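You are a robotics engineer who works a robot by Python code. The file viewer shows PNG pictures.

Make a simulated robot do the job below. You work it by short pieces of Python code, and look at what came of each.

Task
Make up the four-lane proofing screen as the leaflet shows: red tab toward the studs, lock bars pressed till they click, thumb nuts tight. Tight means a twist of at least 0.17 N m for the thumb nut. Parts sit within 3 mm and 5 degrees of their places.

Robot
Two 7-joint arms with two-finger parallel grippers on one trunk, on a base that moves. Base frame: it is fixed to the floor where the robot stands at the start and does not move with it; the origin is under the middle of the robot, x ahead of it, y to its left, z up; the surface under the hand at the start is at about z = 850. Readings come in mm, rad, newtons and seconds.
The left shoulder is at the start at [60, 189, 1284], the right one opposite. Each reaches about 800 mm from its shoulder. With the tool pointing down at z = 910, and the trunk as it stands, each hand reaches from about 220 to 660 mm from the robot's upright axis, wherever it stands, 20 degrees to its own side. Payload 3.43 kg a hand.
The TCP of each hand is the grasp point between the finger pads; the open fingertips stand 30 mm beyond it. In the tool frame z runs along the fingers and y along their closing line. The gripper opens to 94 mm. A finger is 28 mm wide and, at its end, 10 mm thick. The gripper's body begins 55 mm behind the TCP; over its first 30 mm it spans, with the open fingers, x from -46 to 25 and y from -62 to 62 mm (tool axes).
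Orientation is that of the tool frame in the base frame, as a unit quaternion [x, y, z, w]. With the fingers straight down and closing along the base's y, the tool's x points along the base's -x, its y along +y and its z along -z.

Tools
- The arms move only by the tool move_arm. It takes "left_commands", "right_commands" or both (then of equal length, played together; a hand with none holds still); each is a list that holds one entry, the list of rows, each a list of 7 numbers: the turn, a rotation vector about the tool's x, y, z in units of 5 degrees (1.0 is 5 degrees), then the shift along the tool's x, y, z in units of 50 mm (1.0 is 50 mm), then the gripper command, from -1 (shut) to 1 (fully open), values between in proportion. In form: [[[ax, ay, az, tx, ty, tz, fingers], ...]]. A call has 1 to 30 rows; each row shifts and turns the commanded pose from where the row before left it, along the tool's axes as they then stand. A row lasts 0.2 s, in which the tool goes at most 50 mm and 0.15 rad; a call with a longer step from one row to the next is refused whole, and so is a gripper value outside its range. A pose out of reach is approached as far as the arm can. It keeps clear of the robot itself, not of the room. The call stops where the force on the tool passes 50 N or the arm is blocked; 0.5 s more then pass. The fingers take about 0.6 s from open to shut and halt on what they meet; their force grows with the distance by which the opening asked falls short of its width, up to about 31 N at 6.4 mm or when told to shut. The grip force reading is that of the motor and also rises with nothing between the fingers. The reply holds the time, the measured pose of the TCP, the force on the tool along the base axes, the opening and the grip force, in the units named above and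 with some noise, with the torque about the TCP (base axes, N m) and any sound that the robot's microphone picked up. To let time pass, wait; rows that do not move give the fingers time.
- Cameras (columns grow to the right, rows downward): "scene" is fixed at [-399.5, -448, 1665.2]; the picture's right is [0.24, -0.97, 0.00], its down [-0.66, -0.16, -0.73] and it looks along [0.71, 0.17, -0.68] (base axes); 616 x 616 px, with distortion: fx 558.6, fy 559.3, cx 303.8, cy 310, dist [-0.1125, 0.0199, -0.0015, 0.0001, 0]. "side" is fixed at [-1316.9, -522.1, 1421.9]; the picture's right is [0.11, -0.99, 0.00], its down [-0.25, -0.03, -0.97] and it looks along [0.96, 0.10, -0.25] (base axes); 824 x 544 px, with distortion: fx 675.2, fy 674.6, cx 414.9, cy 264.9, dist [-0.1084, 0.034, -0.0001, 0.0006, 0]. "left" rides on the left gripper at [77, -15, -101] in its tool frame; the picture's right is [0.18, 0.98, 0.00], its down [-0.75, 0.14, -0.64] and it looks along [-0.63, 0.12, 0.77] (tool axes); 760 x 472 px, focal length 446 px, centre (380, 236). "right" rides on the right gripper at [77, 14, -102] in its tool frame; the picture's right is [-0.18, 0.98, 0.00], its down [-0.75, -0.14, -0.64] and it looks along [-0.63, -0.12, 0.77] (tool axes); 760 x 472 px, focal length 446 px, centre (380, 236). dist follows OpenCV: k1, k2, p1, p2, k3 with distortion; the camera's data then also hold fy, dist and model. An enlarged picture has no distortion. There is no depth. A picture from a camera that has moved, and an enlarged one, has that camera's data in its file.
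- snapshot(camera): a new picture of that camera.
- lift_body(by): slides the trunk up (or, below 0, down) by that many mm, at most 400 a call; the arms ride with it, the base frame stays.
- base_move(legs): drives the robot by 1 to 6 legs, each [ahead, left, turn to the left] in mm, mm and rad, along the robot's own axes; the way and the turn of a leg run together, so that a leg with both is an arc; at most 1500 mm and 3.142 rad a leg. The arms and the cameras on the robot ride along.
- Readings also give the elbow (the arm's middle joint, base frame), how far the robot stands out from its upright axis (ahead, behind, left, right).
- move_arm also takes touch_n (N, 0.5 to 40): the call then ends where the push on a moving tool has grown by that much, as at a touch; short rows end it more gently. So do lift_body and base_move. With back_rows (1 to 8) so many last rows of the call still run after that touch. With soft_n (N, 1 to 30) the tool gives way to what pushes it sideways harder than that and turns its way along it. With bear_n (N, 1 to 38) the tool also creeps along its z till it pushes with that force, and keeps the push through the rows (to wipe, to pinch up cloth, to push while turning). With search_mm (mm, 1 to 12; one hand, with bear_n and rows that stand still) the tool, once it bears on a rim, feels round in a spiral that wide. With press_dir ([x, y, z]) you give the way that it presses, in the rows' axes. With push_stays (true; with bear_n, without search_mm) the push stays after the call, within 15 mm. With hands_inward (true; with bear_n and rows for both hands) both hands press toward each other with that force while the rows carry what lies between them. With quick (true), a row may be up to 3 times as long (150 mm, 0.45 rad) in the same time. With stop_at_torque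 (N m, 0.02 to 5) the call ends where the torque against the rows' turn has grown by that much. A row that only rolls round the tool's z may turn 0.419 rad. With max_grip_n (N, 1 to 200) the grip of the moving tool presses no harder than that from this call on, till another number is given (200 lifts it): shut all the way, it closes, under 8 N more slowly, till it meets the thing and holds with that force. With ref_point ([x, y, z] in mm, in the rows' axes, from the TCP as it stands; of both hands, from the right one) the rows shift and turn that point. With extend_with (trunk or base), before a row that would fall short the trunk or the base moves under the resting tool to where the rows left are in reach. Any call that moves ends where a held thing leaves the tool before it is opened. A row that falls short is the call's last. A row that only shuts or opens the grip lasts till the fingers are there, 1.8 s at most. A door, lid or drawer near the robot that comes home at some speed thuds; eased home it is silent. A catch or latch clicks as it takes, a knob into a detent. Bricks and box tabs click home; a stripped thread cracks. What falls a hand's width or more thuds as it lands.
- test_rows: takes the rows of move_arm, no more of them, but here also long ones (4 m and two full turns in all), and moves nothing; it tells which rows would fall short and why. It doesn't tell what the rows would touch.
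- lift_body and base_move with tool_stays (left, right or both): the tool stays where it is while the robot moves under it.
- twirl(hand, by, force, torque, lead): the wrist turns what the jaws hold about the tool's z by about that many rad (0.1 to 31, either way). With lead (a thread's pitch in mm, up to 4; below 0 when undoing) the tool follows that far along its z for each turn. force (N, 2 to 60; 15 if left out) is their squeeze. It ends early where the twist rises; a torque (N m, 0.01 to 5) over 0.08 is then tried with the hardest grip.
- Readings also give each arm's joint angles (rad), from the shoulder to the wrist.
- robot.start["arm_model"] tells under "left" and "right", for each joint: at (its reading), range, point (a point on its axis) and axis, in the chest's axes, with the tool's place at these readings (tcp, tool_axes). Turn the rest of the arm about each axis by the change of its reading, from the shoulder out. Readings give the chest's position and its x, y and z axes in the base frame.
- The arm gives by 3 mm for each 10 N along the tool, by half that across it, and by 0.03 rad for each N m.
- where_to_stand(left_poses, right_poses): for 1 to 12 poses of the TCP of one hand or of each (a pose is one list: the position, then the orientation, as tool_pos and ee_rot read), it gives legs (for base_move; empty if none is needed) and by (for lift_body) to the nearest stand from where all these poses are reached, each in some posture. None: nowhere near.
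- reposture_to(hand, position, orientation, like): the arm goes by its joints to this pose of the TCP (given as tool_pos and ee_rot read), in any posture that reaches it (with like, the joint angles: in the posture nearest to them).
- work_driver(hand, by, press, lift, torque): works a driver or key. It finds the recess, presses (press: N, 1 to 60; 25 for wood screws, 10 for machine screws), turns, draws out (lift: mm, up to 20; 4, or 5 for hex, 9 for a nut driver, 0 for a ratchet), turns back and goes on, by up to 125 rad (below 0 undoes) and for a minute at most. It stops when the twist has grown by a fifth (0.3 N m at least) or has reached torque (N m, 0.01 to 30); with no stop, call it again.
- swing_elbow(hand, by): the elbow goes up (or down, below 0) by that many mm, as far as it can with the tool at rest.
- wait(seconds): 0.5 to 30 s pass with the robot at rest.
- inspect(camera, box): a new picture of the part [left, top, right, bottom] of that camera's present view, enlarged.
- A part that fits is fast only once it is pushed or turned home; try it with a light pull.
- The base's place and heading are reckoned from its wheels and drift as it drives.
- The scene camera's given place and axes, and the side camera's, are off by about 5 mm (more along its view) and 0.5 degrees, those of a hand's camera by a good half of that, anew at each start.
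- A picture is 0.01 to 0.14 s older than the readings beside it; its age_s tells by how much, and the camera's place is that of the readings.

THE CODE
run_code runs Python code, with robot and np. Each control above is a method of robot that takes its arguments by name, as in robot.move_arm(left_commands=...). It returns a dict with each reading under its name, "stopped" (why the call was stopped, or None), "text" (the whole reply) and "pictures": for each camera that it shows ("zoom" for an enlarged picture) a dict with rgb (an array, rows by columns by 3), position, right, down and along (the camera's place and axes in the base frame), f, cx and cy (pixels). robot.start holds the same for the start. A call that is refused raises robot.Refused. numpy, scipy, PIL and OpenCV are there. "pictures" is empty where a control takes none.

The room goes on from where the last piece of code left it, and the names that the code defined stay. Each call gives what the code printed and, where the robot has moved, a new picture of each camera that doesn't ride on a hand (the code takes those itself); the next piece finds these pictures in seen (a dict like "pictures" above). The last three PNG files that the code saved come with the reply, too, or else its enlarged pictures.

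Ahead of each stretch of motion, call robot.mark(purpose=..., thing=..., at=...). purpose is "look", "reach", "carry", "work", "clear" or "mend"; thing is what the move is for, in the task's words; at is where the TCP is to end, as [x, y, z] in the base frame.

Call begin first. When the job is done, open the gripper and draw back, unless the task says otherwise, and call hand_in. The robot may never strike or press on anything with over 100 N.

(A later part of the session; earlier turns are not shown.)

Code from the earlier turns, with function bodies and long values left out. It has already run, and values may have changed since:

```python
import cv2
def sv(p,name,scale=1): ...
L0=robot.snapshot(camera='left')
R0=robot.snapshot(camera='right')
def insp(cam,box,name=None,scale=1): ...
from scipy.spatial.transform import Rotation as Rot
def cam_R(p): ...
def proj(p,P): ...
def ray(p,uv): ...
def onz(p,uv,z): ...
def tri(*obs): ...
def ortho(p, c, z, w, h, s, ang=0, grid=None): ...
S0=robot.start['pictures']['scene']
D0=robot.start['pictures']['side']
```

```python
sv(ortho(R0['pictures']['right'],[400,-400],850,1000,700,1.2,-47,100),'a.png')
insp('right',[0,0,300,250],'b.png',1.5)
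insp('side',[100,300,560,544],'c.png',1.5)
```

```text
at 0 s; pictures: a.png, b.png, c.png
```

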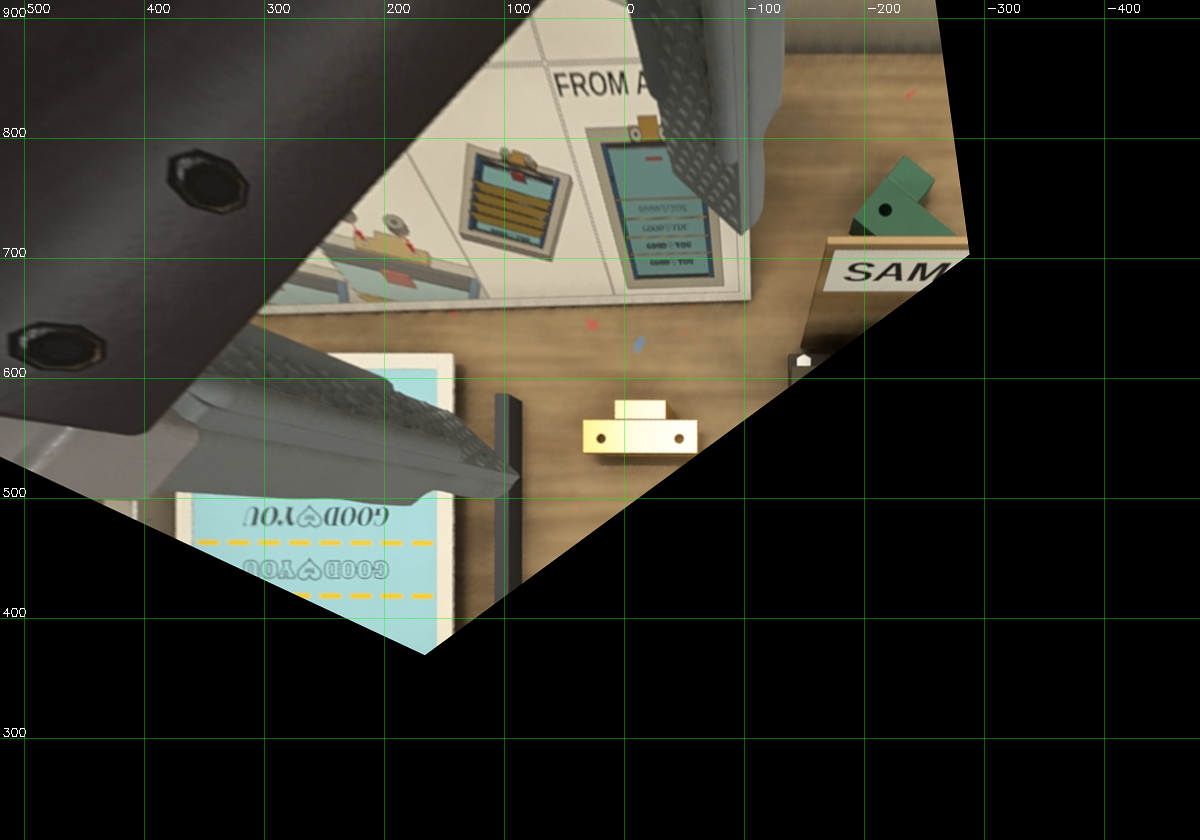

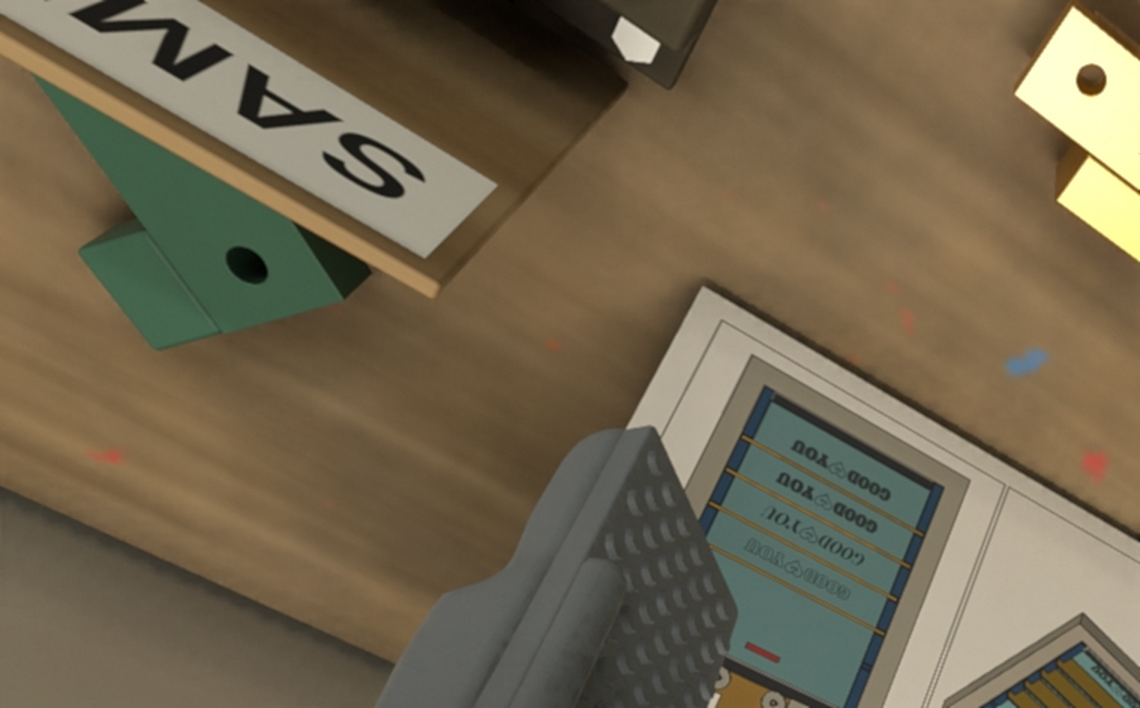

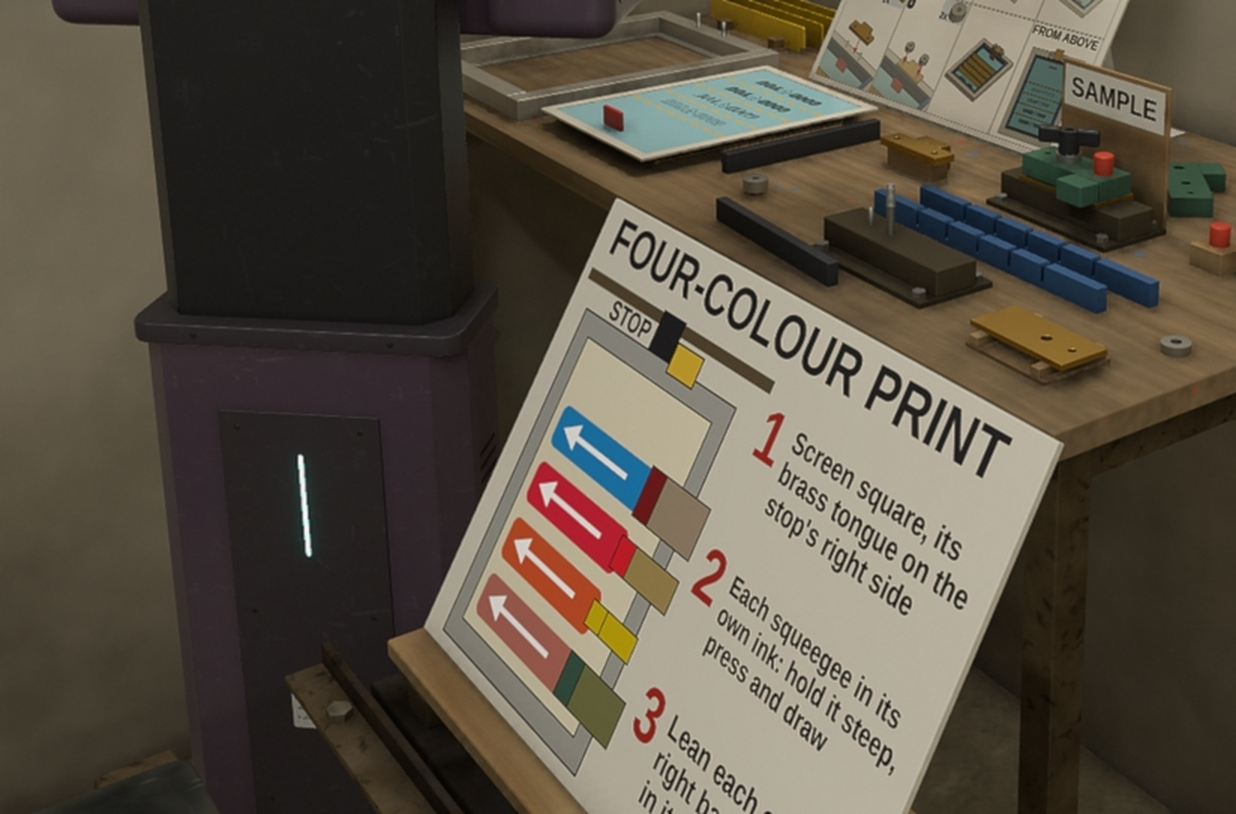

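```python
TH=np.radians(-47.0)
U=np.array([np.cos(TH),np.sin(TH),0]); V=np.array([-np.sin(TH),np.cos(TH),0]); Z=np.array([0,0,1.])
RT=np.array([U,V,Z]).T
def T2B(p): return np.asarray(p,float)@RT.T
def B2T(p): return np.asarray(p,float)@RT
def draw_poly(im,p,pts,col=(0,255,0),closed=True,s=1):
    pts=np.asarray(pts,float); Q=[]
    n=len(pts)
    for i in range(n if closed else n-1):
        a,b=pts[i],pts[(i+1)%n]
        Q+= [a+(b-a)*t for t in np.linspace(0,1,10)]
    uv=(proj(p,np.array(Q))+0.5)*s-0.5
    cv2.polylines(im,[np.round(uv*16).astype(np.int32)],False,col,1,cv2.LINE_AA,4)
for p,n in((S0,'a.png'),(D0,'b.png')):
    im=cv2.resize(p['rgb'],None,fx=2,fy=2,interpolation=cv2.INTER_CUBIC)
    im=(255*(im/255.)**0.7).astype(np.uint8)
    draw_poly(im,p,[[-230,-100,850],[-30,-100,850],[-30,100,850],[-230,100,850]],s=2)
    draw_poly(im,p,[[-230,-230,250],[230,-230,250],[230,230,250],[-230,230,250]],(255,0,0),s=2)
    draw_poly(im,p,[[0,0,0],[0,0,1300]],(255,255,0),False,s=2)
    draw_poly(im,p,[[-100,-240,1100],[100,-240,1100],[100,240,1100],[-100,240,1100]],(0,255,255),s=2)
    draw_poly(im,p,T2B([[262,-545,850],[870,-545,850],[870,665,850],[262,665,850]]),(255,0,255),s=2)
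    sv(im,n)
```

```text
at 0 s; pictures: a.png, b.png
```

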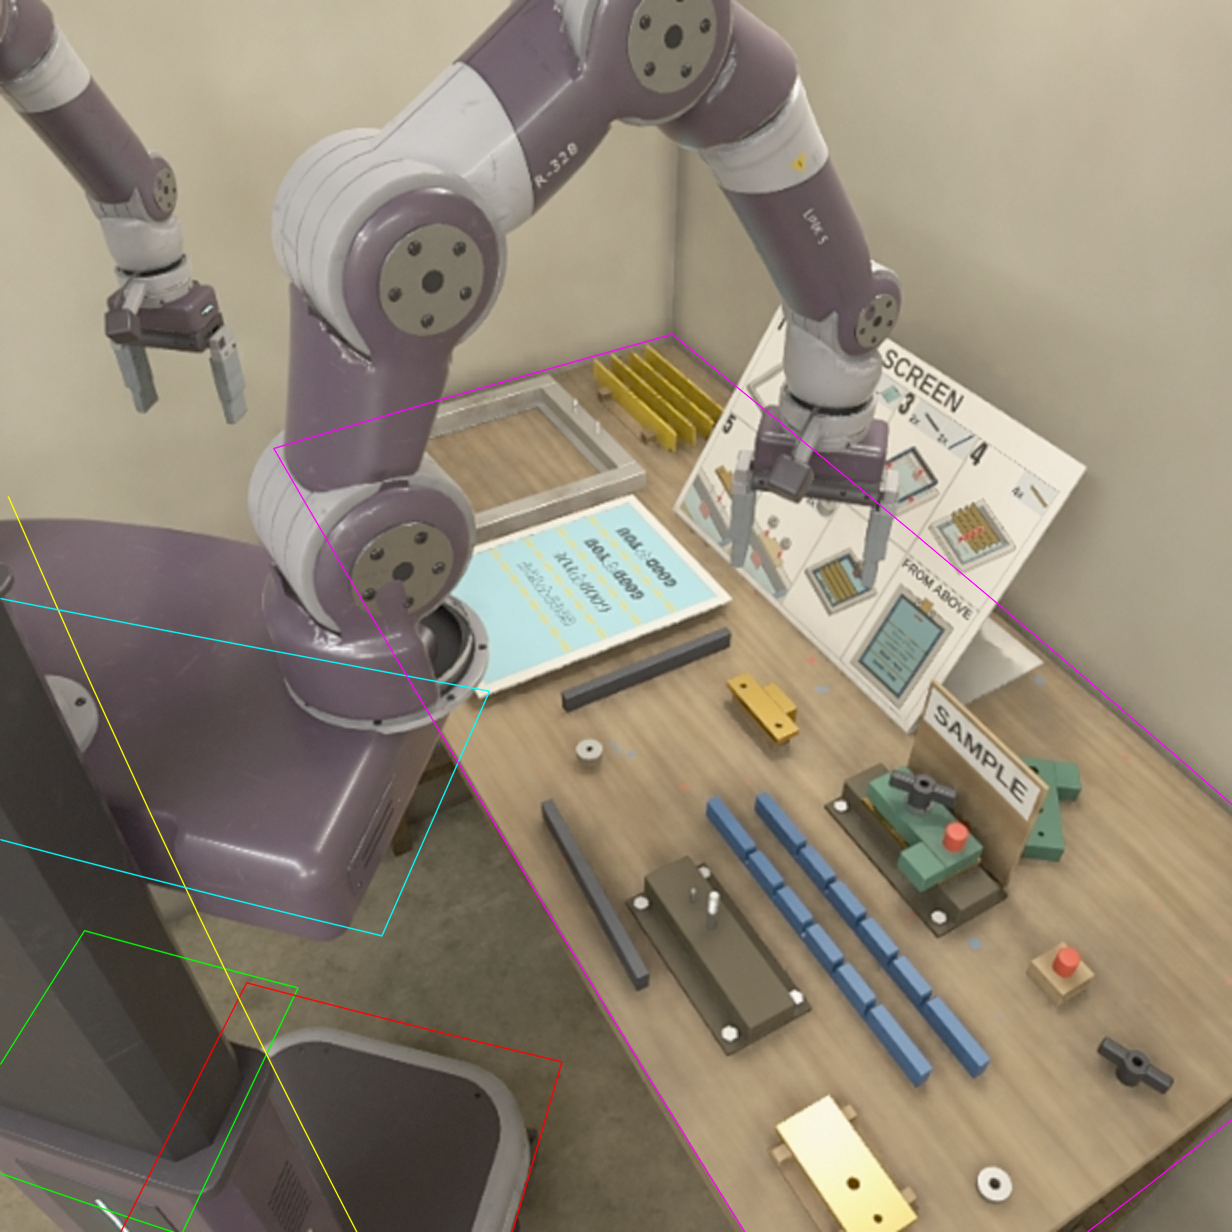

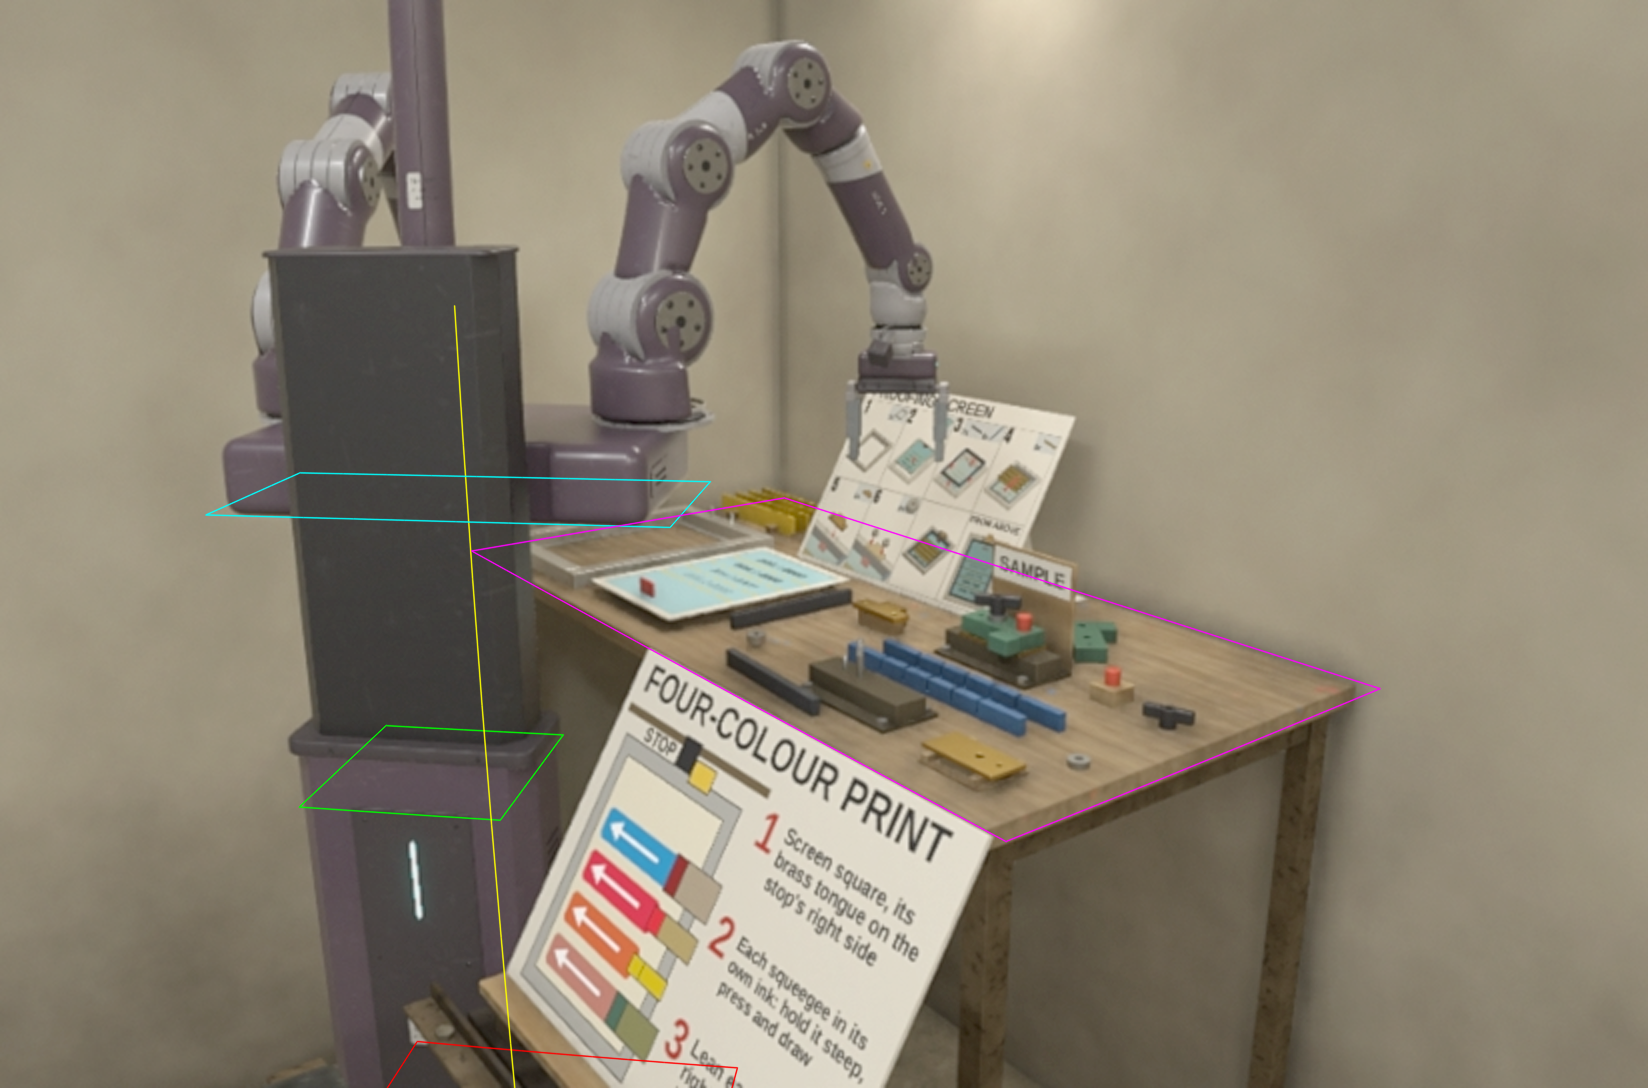

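```python
def zoomat(cam,Pb,fac=6,name=None,scale=1.5,ref=None):
    p={'scene':S0,'side':D0}.get(cam,ref)
    if p is None: p=robot.snapshot(camera=cam)['pictures'][cam]
    H,W=p['rgb'].shape[:2]; u,v=proj(p,Pb); w,h=W/fac,H/fac
    l=int(np.clip(u-w/2,0,W-w)); t=int(np.clip(v-h/2,0,H-h))
    return insp(cam,[l,t,int(l+w),int(t+h)],name,scale)
zs1=zoomat('scene',T2B([660,510,870]),4.5,'a.png',2)
zd1=zoomat('side',T2B([640,510,870]),6,'b.png',2)
zd2=zoomat('side',T2B([400,330,870]),6,'c.png',2)
```

```text
at 0 s; pictures: a.png, b.png, c.png
```

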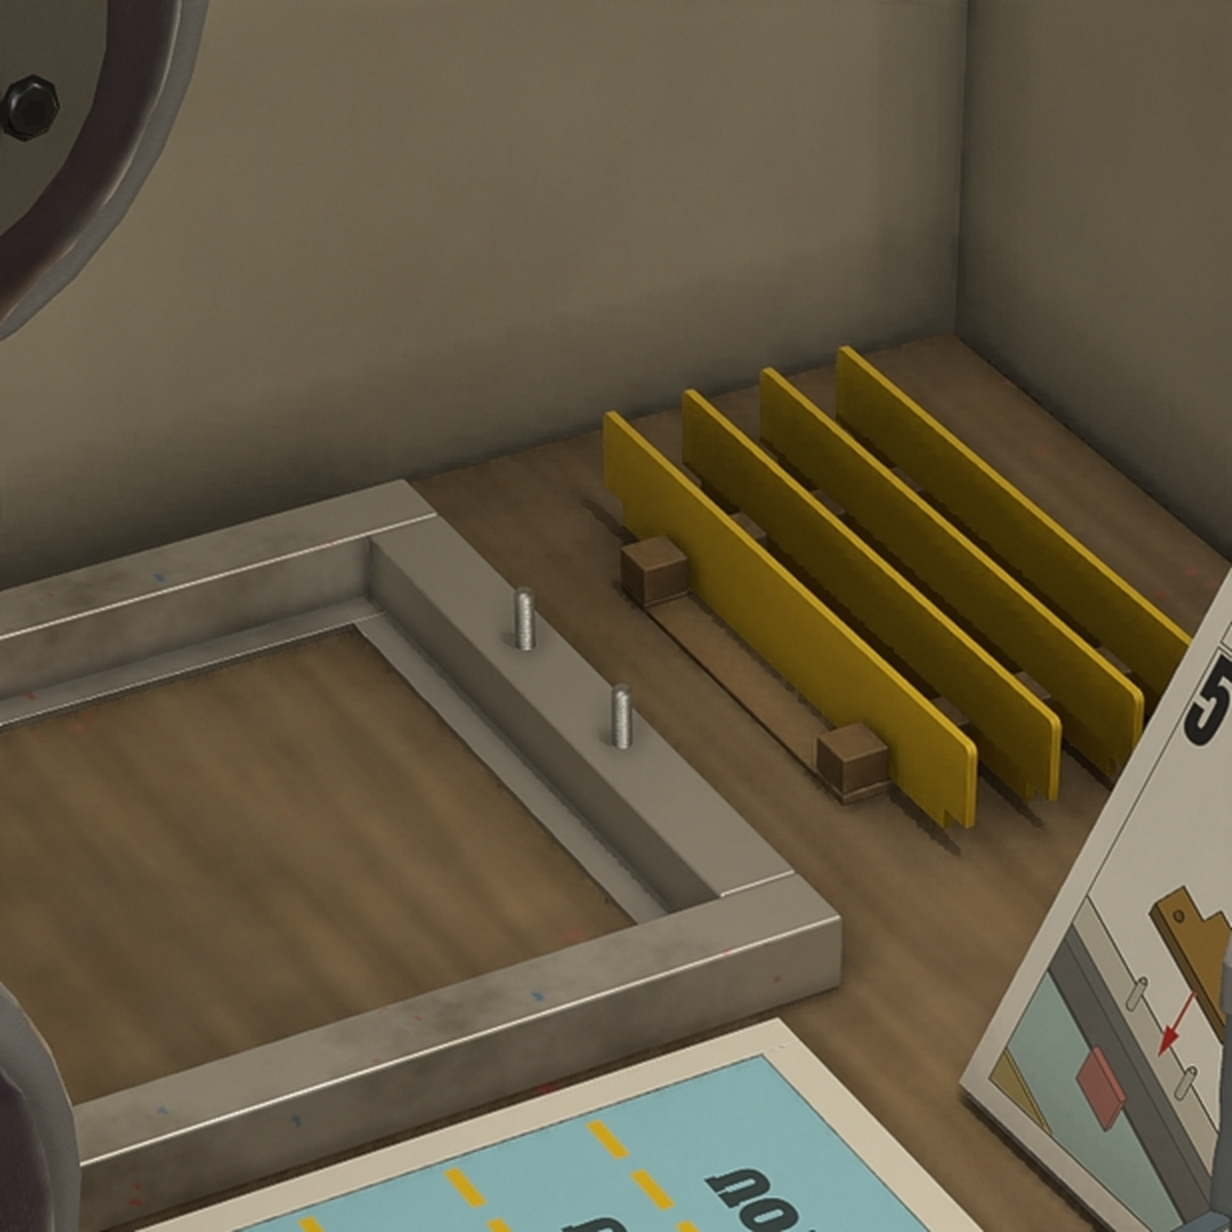

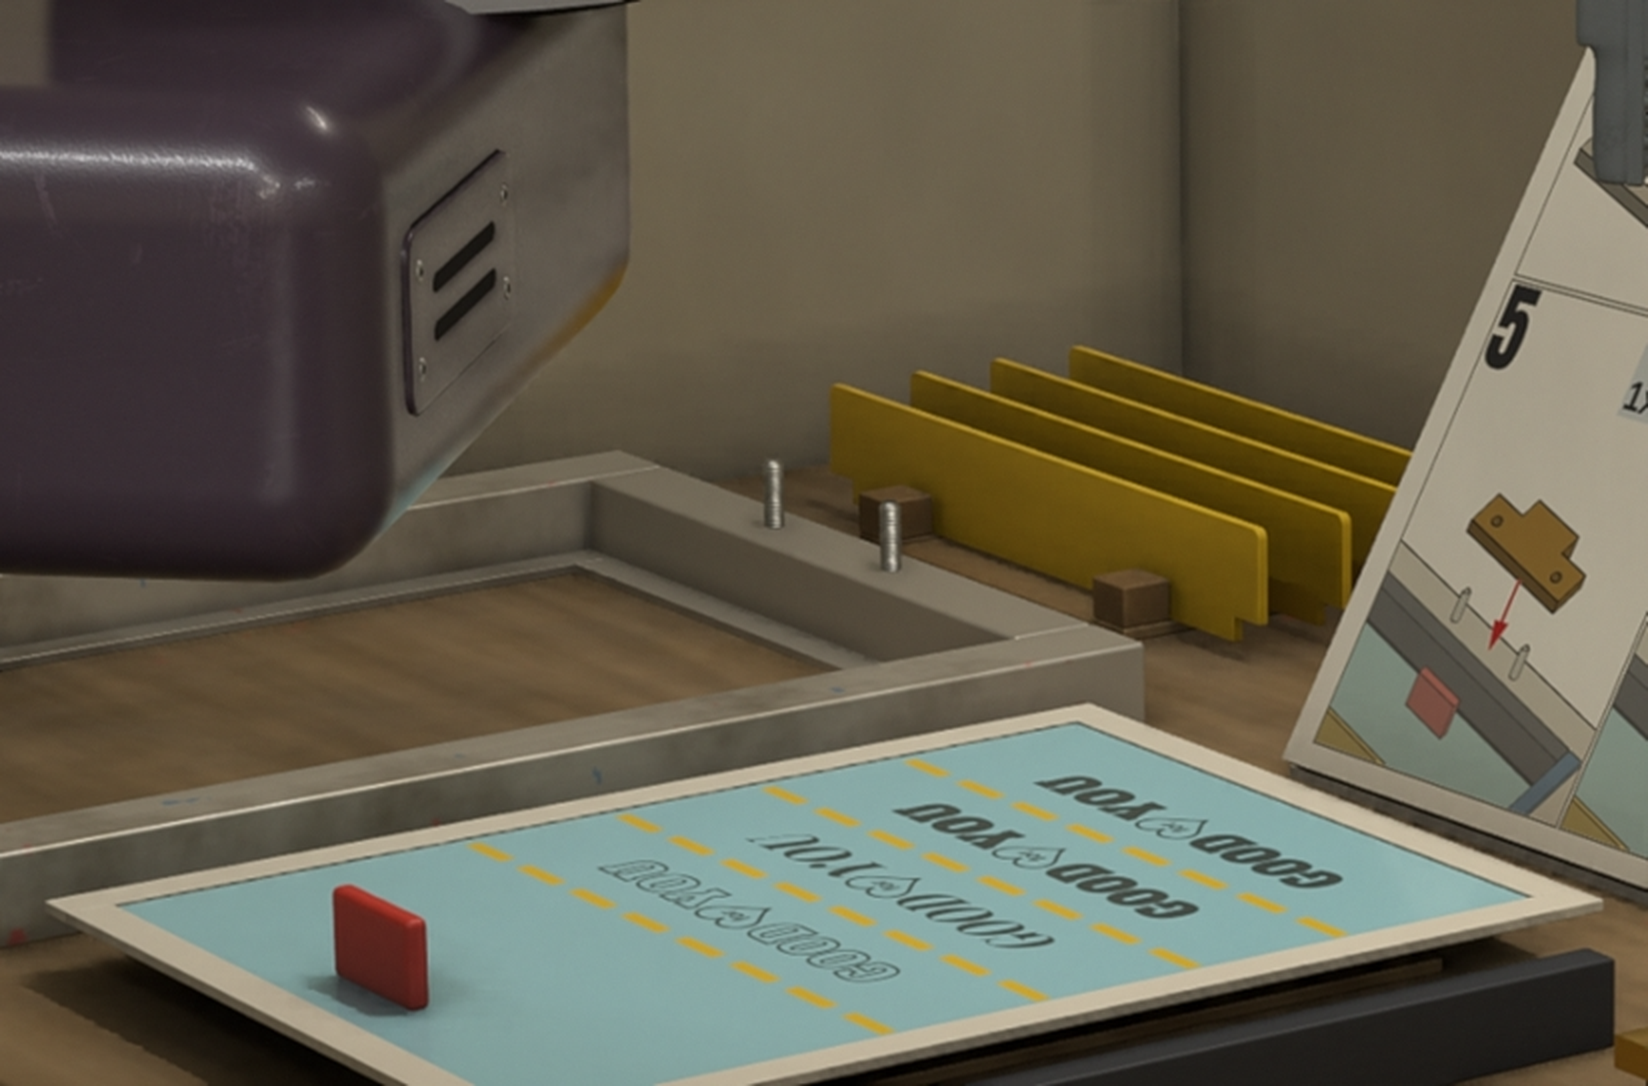

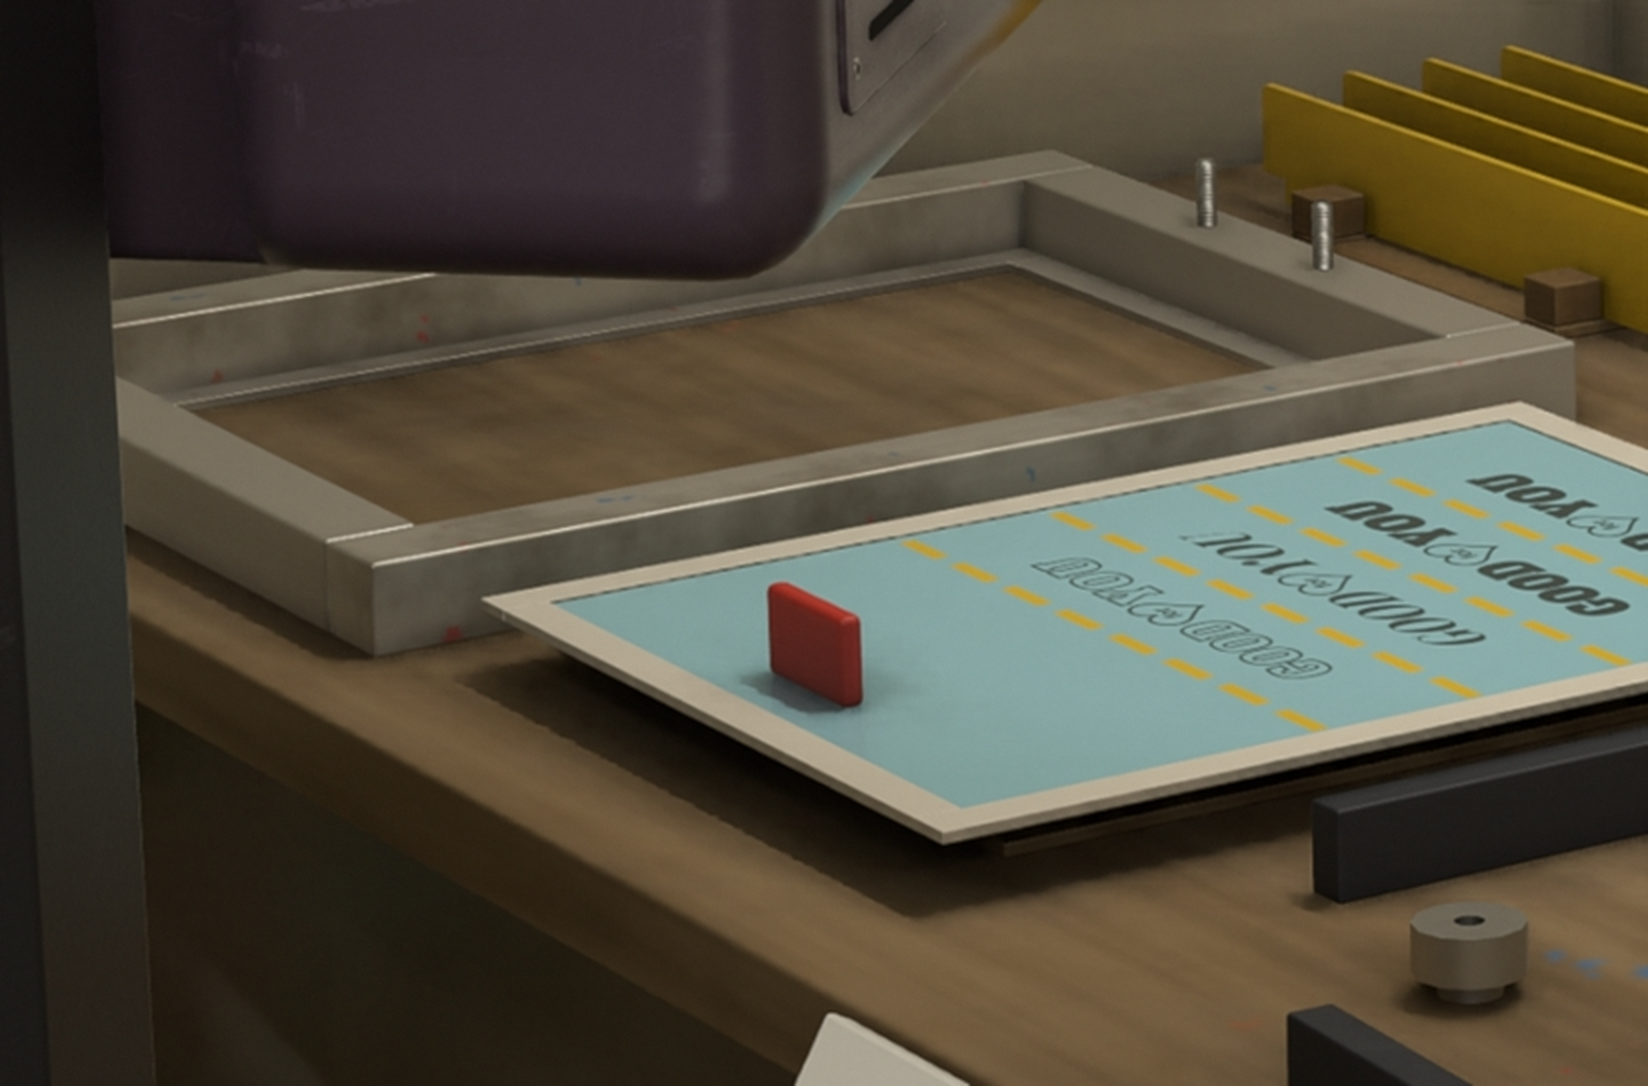

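```python
def px(x,y,s=2): return ((x+0.5)/s-0.5,(y+0.5)/s-0.5)
def hz(p,P,uv):
    o,d=ray(p,uv); t=np.dot(P[:2]-o[:2],d[:2])/np.dot(d[:2],d[:2]); return (o+t*d)[2]
def tz(p,x,y,z,s=2): return B2T(onz(p,px(x,y,s),z))
P=onz(zs1,px(840,985),850); print('frame FR corner',B2T(P),hz(zs1,P,px(840,917)))
P=onz(zd2,px(375,655),850); print('frame NR corner',B2T(P),hz(zd2,P,px(373,564)))
zt=874
for n,q in dict(FL=(404,479),FLi=(371,538),FRi=(722,896),FR=(840,917),s1=(525,645),s2=(623,743)).items(): print('scene',n,tz(zs1,*q,zt))
for n,q in dict(FL=(1053,149),FLi=(1024,181),FRi=(1447,337),FR=(1574,343),NR=(373,564),NRi=(412,526),s1=(1207,223),s2=(1324,266)).items(): print('side',n,tz(zd2,*q,zt))
P=onz(zd2,px(1324,266),zt); print('stud top',hz(zd2,P,px(1323,204)))
P=onz(zd2,px(1024,181),zt); print('ledge',hz(zd2,P,px(1024,249)))
P=onz(zd2,px(1338,902),850); print('black',B2T(P),hz(zd2,P,px(1337,811)))
P=onz(zs1,px(845,804),850); print('rack',B2T(P),hz(zs1,P,px(845,796)),hz(zs1,P,px(845,760)))
# stencil by two views
for n,a,b in (('stFL',(778,1019),(1521,402)),('div1L',(611,412),(1271,85)),('frFR',(840,917),(1574,343)),('s2',(623,743),(1324,266)),('FLi',(371,538),(1024,181))):
    X,e=tri((zs1,px(*a)),(zd2,px(*b))); print(n,B2T(X),e)
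zs2=zoomat('scene',T2B([450,-240,860]),3.2,'a.png',2)
zd3=zoomat('side',T2B([440,-240,860]),6,'b.png',2)
zl1=insp('scene',[405,265,495,360],'c.png',2)
```

```text
frame FR corner [640.02 352.05 850.  ] 872.7144374380072
frame NR corner [299.65 376.53 850.  ] 872.7109316461276
scene FL [639.06 612.11 874.  ]
scene FLi [615.   586.63 874.  ]
scene FRi [615.53 374.92 874.  ]
scene FR [638.62 350.78 874.  ]
scene s1 [627.64 512.1  874.  ]
scene s2 [627.94 453.47 874.  ]
side FL [645.97 636.49 874.  ]
side FLi [619.33 608.2  874.  ]
side FRi [619.71 392.86 874.  ]
side FR [642.98 367.69 874.  ]
side NR [298.28 372.29 874.  ]
side NRi [320.48 395.97 874.  ]
side s1 [634.81 535.4  874.  ]
side s2 [634.69 475.46 874.  ]
stud top 891.420149509934
ledge 854.0647103481249
black [384.82  85.09 850.  ] 870.8410937156837
rack [685.93 426.7  850.  ] 852.7419995809794 864.9932516040764
stFL [597.22 319.46 875.73] [3.29, 3.29]
div1L [693.83 587.58 894.74] [3.51, 3.51]
frFR [631.78 345.74 880.15] [3.22, 3.22]
s2 [619.91 445.97 881.77] [3.54, 3.54]
FLi [608.17 581.42 879.97] [4.11, 4.11]
at 0 s; pictures: a.png, b.png, c.png
```

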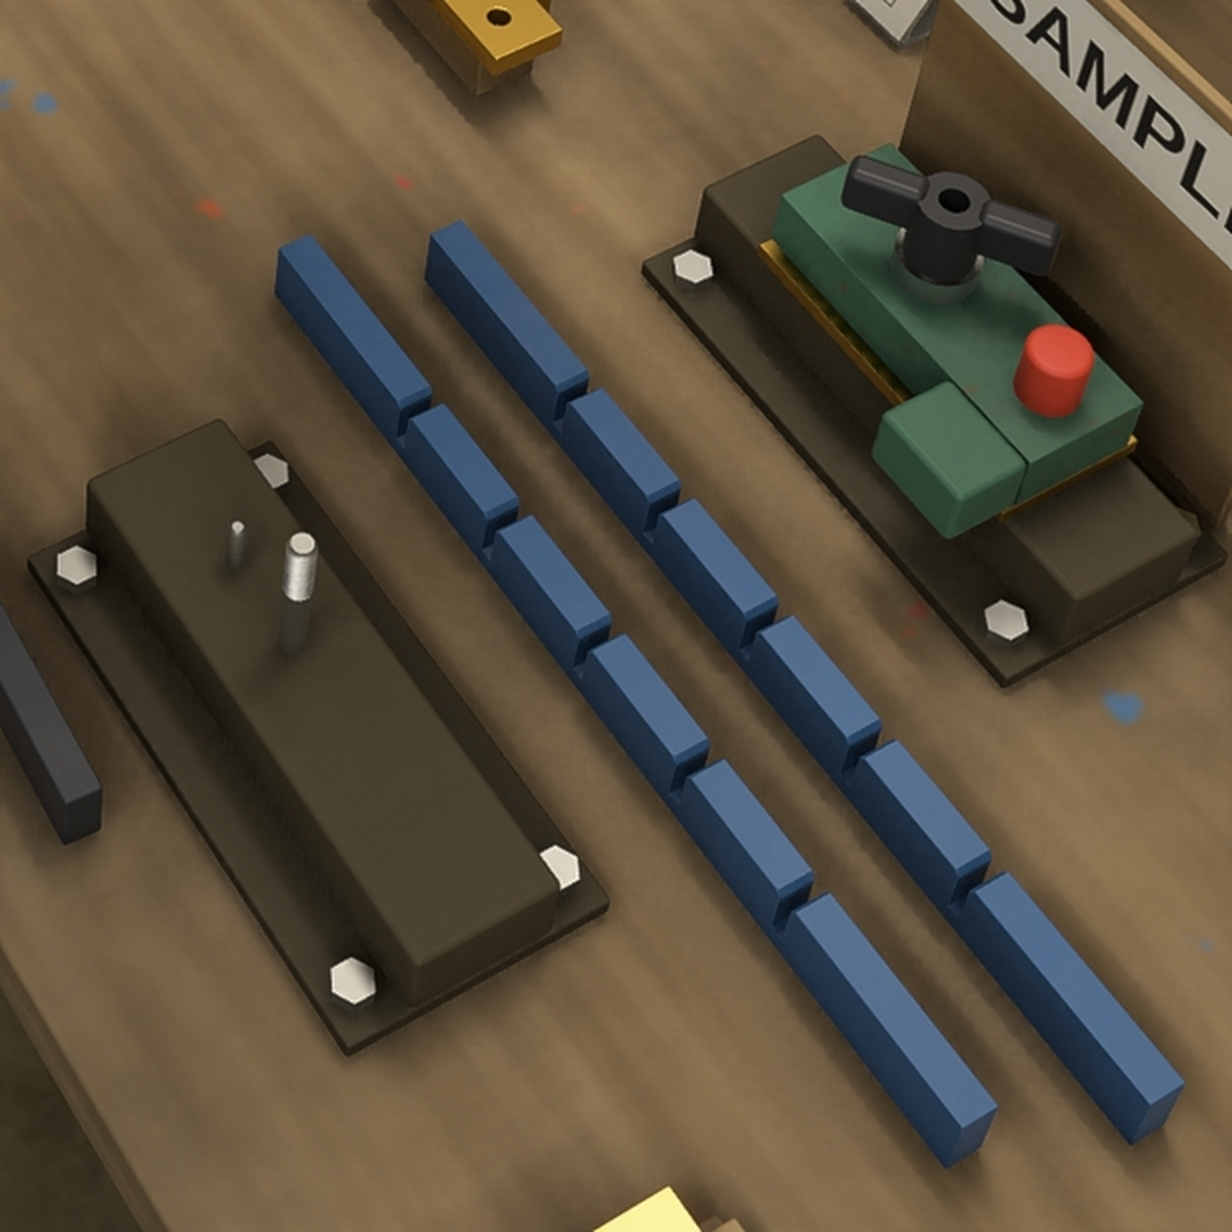

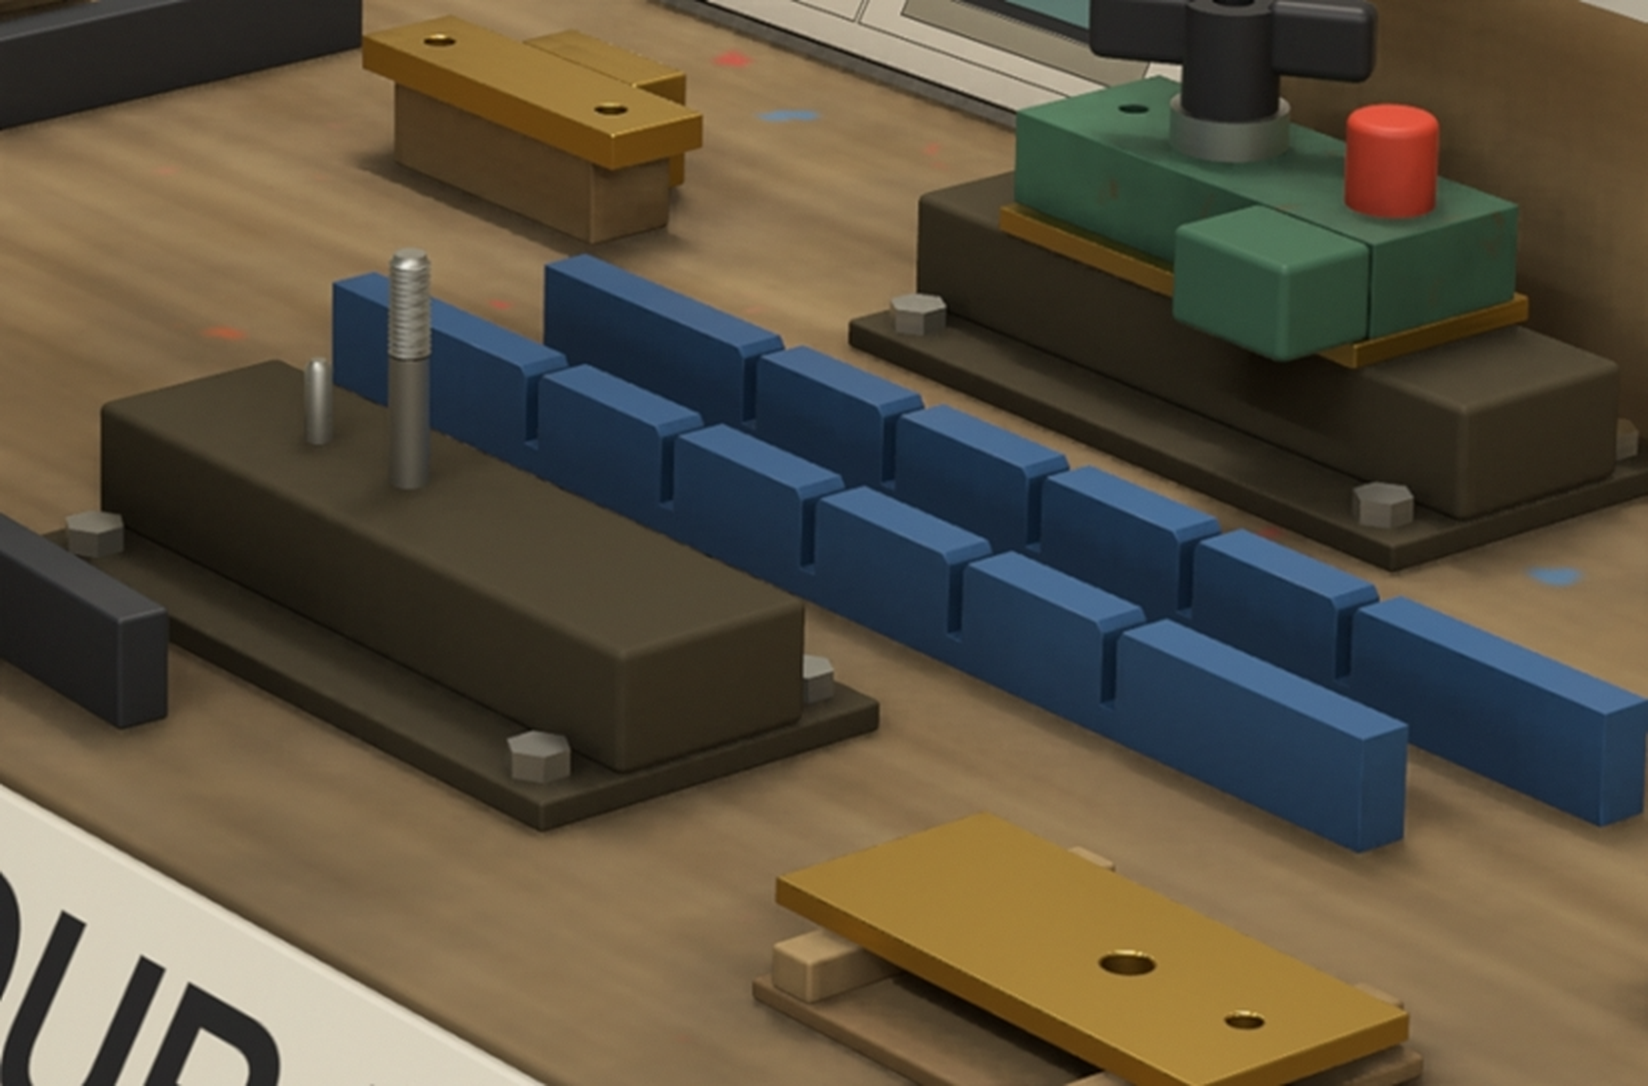

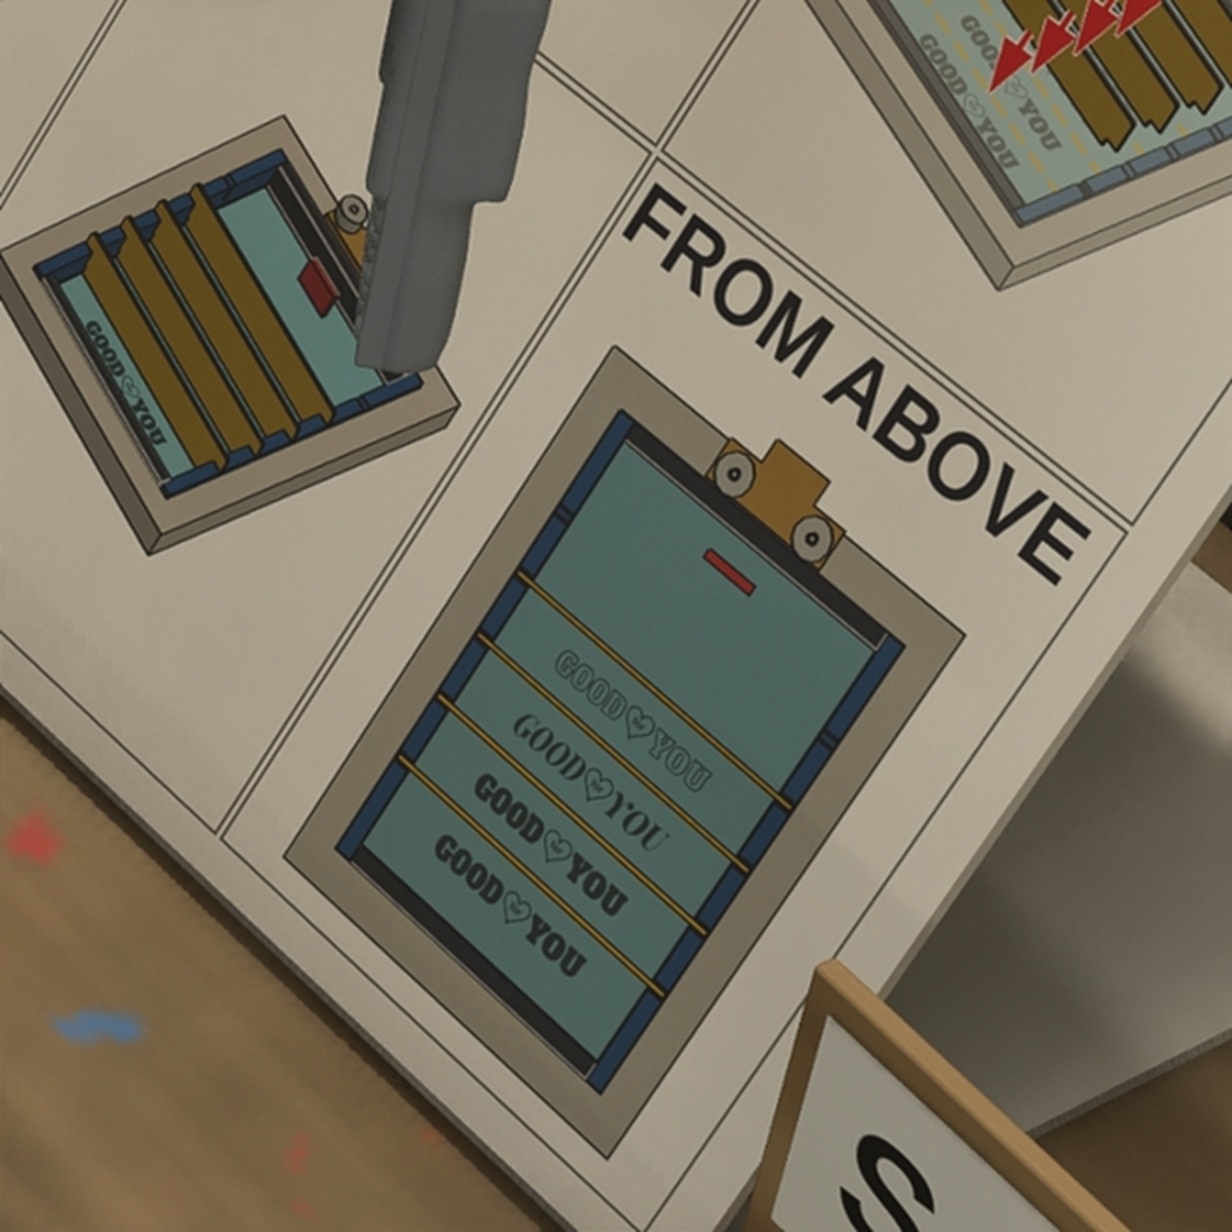

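```python
P=onz(zd3,px(1360,852),850); print('blue h',B2T(P),hz(zd3,P,px(1362,740)), hz(zd3,onz(zd3,px(1107,722),850),px(1107,705)))
P=onz(zd3,px(122,729),850); print('black h',B2T(P),hz(zd3,P,px(121,622)))
P=onz(zs2,px(948,1168),850); print('blue h',B2T(P),hz(zs2,P,px(959,1128)))
for q in [(279,249),(311,234),(959,1128),(998,1108),(403,413),(489,524),(581,642),(678,768),(783,903),(430,235),(462,219),(1146,1103),(1184,1083),(66,801),(101,787)]: print(q,tz(zs2,*q,871))
AM=robot.start['arm_model']
def fk(h,q):
    m=AM[h]; R=np.eye(3); t=np.zeros(3)
    for i in range(7):
        a=np.array(m['axis'][i]); a=a/np.linalg.norm(a); p=np.array(m['point'][i])
        Ri=Rot.from_rotvec(a*(q[i]-m['at'][i])).as_matrix()
        t=t+R@(p-Ri@p); R=R@Ri
    return R@np.array(m['tcp'])+t, R@np.array(m['tool_axes']).T
def Rdown(psi):
    # tool down, hand camera looking toward heading psi (deg, table frame)
    return Rot.from_euler('z',np.radians(psi)+TH).as_matrix()@np.diag([-1.,1,-1])
def pose(pT,psi): return list(T2B(pT))+list(Rot.from_matrix(Rdown(psi)).as_quat())
ps=[pose([480,-250,890],90),pose([470,590,890],0),pose([610,490,890],90),pose([485,90,890],0),pose([300,-120,890],90),pose([325,490,890],90)]
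print(robot.where_to_stand(right_poses=ps)['text'])
print(robot.where_to_stand(right_poses=ps+[pose([800,490,900],90),pose([370,15,890],0)])['text'])
print(robot.where_to_stand(right_poses=ps+[pose([345,245,900],90)])['text'])
```

```text
blue h [ 433.9  -387.59  850.  ] 871.1017173280119 853.3272559801045
black h [ 292.97 -211.91  850.  ] 870.8667837618387
blue h [ 433.07 -399.07  850.  ] 869.8608206131897
(279, 249) [ 433.05 -103.22  871.  ]
(311, 234) [ 444.16 -103.17  871.  ]
(959, 1128) [ 431.91 -398.18  871.  ]
(998, 1108) [ 443.15 -398.99  871.  ]
(403, 413) [ 432.1  -167.93  871.  ]
(489, 524) [ 431.99 -209.01  871.  ]
(581, 642) [ 432.01 -250.33  871.  ]
(678, 768) [ 431.76 -291.78  871.  ]
(783, 903) [ 431.74 -333.68  871.  ]
(430, 235) [ 474.22 -120.39  871.  ]
(462, 219) [ 485.75 -120.12  871.  ]
(1146, 1103) [ 474.48 -415.14  871.  ]
(1184, 1083) [ 485.77 -415.91  871.  ]
(66, 801) [ 291.01 -223.58  871.  ]
(101, 787) [ 300.71 -224.57  871.  ]
legs: [[225.0, 150.0, 0.0]]
by: -200.0
legs: None
by: None
legs: [[225.0, 150.0, 0.0], [0.0, 0.0, -0.262]]
by: -100.0
at 0 s; pictures: scene, side
```

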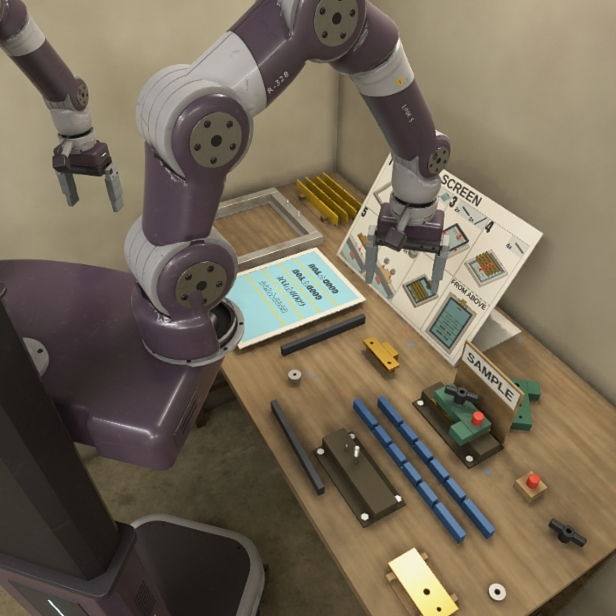

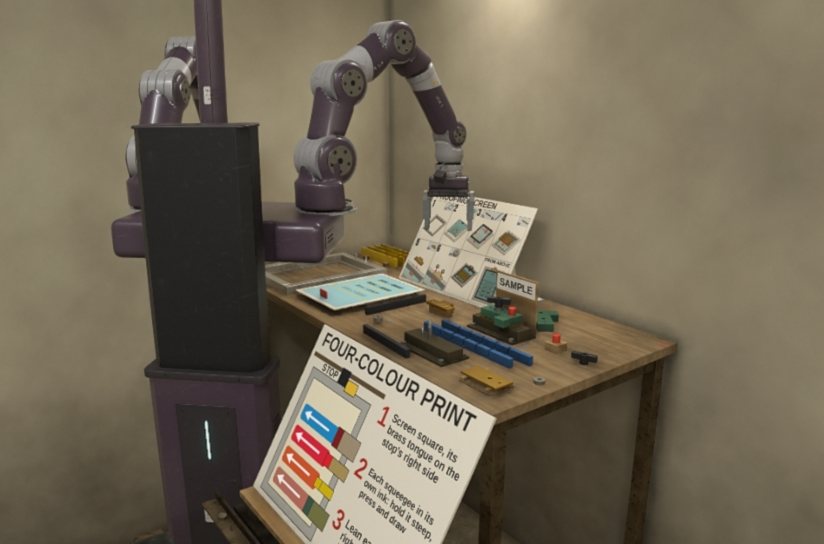

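```python
ST=dict(robot.start)
GR={'left':1.0,'right':1.0}
def upd(r):
    for k,v in r.items():
        if k!='pictures': ST[k]=v
    return r
def cur(h='right'): return np.array(ST[h+'_tool_pos'],float),Rot.from_quat(ST[h+'_ee_rot']).as_matrix()
def g_of(w): return float(np.clip(w/47.0-1,-1,1))
def to_rows(p0,R0,poses):
    rows=[]; p,R=p0,R0
    for (p1,R1,g) in poses:
        rows.append([float(x) for x in np.r_[Rot.from_matrix(R.T@R1).as_rotvec()/np.radians(5),R.T@(p1-p)/50,g]]); p,R=p1,R1
    return rows
def psi_of(R):
    d=B2T(-R[:,0]); return np.degrees(np.arctan2(d[1],d[0]))
p0,R0_=cur()
Sb=np.array([60,-189,0.]); d=(p0-Sb); d[2]=0; d/=np.linalg.norm(d)
for z in (890,960,1030,1100):
    ps=[(Sb+d*r+Z*z,R0_,1) for r in range(440,620,10)]
    print(z,robot.test_rows(right_commands=[to_rows(p0,R0_,ps)])['text'])
for z in (890,960,1030):
    ps=[(Sb+d*r+Z*z,R0_,1) for r in range(300,100,-10)]
    print(z,robot.test_rows(right_commands=[to_rows(p0,R0_,ps)])['text'])
print(L0.keys(), L0['text'])
```

```text
890 right hand would fall short: row 13, 14, 15, 16, 17, 18 (row 13: joint 6 at its end (1 is at the shoulder); short by 3.0 mm and 0.0 rad; no clear posture reaches the last pose from here; it does with the base 71.0 mm ahead and -71.0 to the left; it does with the tool turned by [-0.367, -0.367, 0.0] rad about the base axes; with extend_with the robot looks for a place from which the rows are in reach)
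960 right hand would fall short: row 14, 15, 16, 17, 18 (row 14: joint 6 at its end (1 is at the shoulder); short by 7.0 mm and 0.0 rad; no clear posture reaches the last pose from here; it does with the base 71.0 mm ahead and -71.0 to the left; it does with the tool turned by [-0.367, -0.367, 0.0] rad about the base axes; with extend_with the robot looks for a place from which the rows are in reach)
1030 right hand would fall short: row 13, 14, 15, 16, 17, 18 (row 13: joint 6 at its end (1 is at the shoulder); short by 7.0 mm and 0.0 rad; no clear posture reaches the last pose from here; it does with the base 100.0 mm ahead and 0.0 to the left; it does with the tool turned by [-0.524, 0.0, 0.0] rad about the base axes; with extend_with the robot looks for a place from which the rows are in reach)
1100 right hand would fall short: row 11, 12, 13, 14, 15, 16, 17, 18 (row 11: joint 6 at its end (1 is at the shoulder); short by 12.0 mm and 0.0 rad; no clear posture reaches the last pose from here; it does with the base 71.0 mm ahead and -71.0 to the left; it does with the tool turned by [-0.524, 0.0, 0.0] rad about the base axes; with extend_with the robot looks for a place from which the rows are in reach)
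890 every row is in reach
960 every row is in reach
1030 right hand would fall short: row 18, 19, 20 (row 18: the arm would meet the robot's body; short by 12.0 mm and 0.0 rad; the last pose is in reach with the trunk moved by 50.0 mm; with extend_with the robot looks for a place from which the rows are in reach)
dict_keys(['stopped', 'text', 'taken', 'pictures']) taken
at 0 s; pictures: scene, side
```

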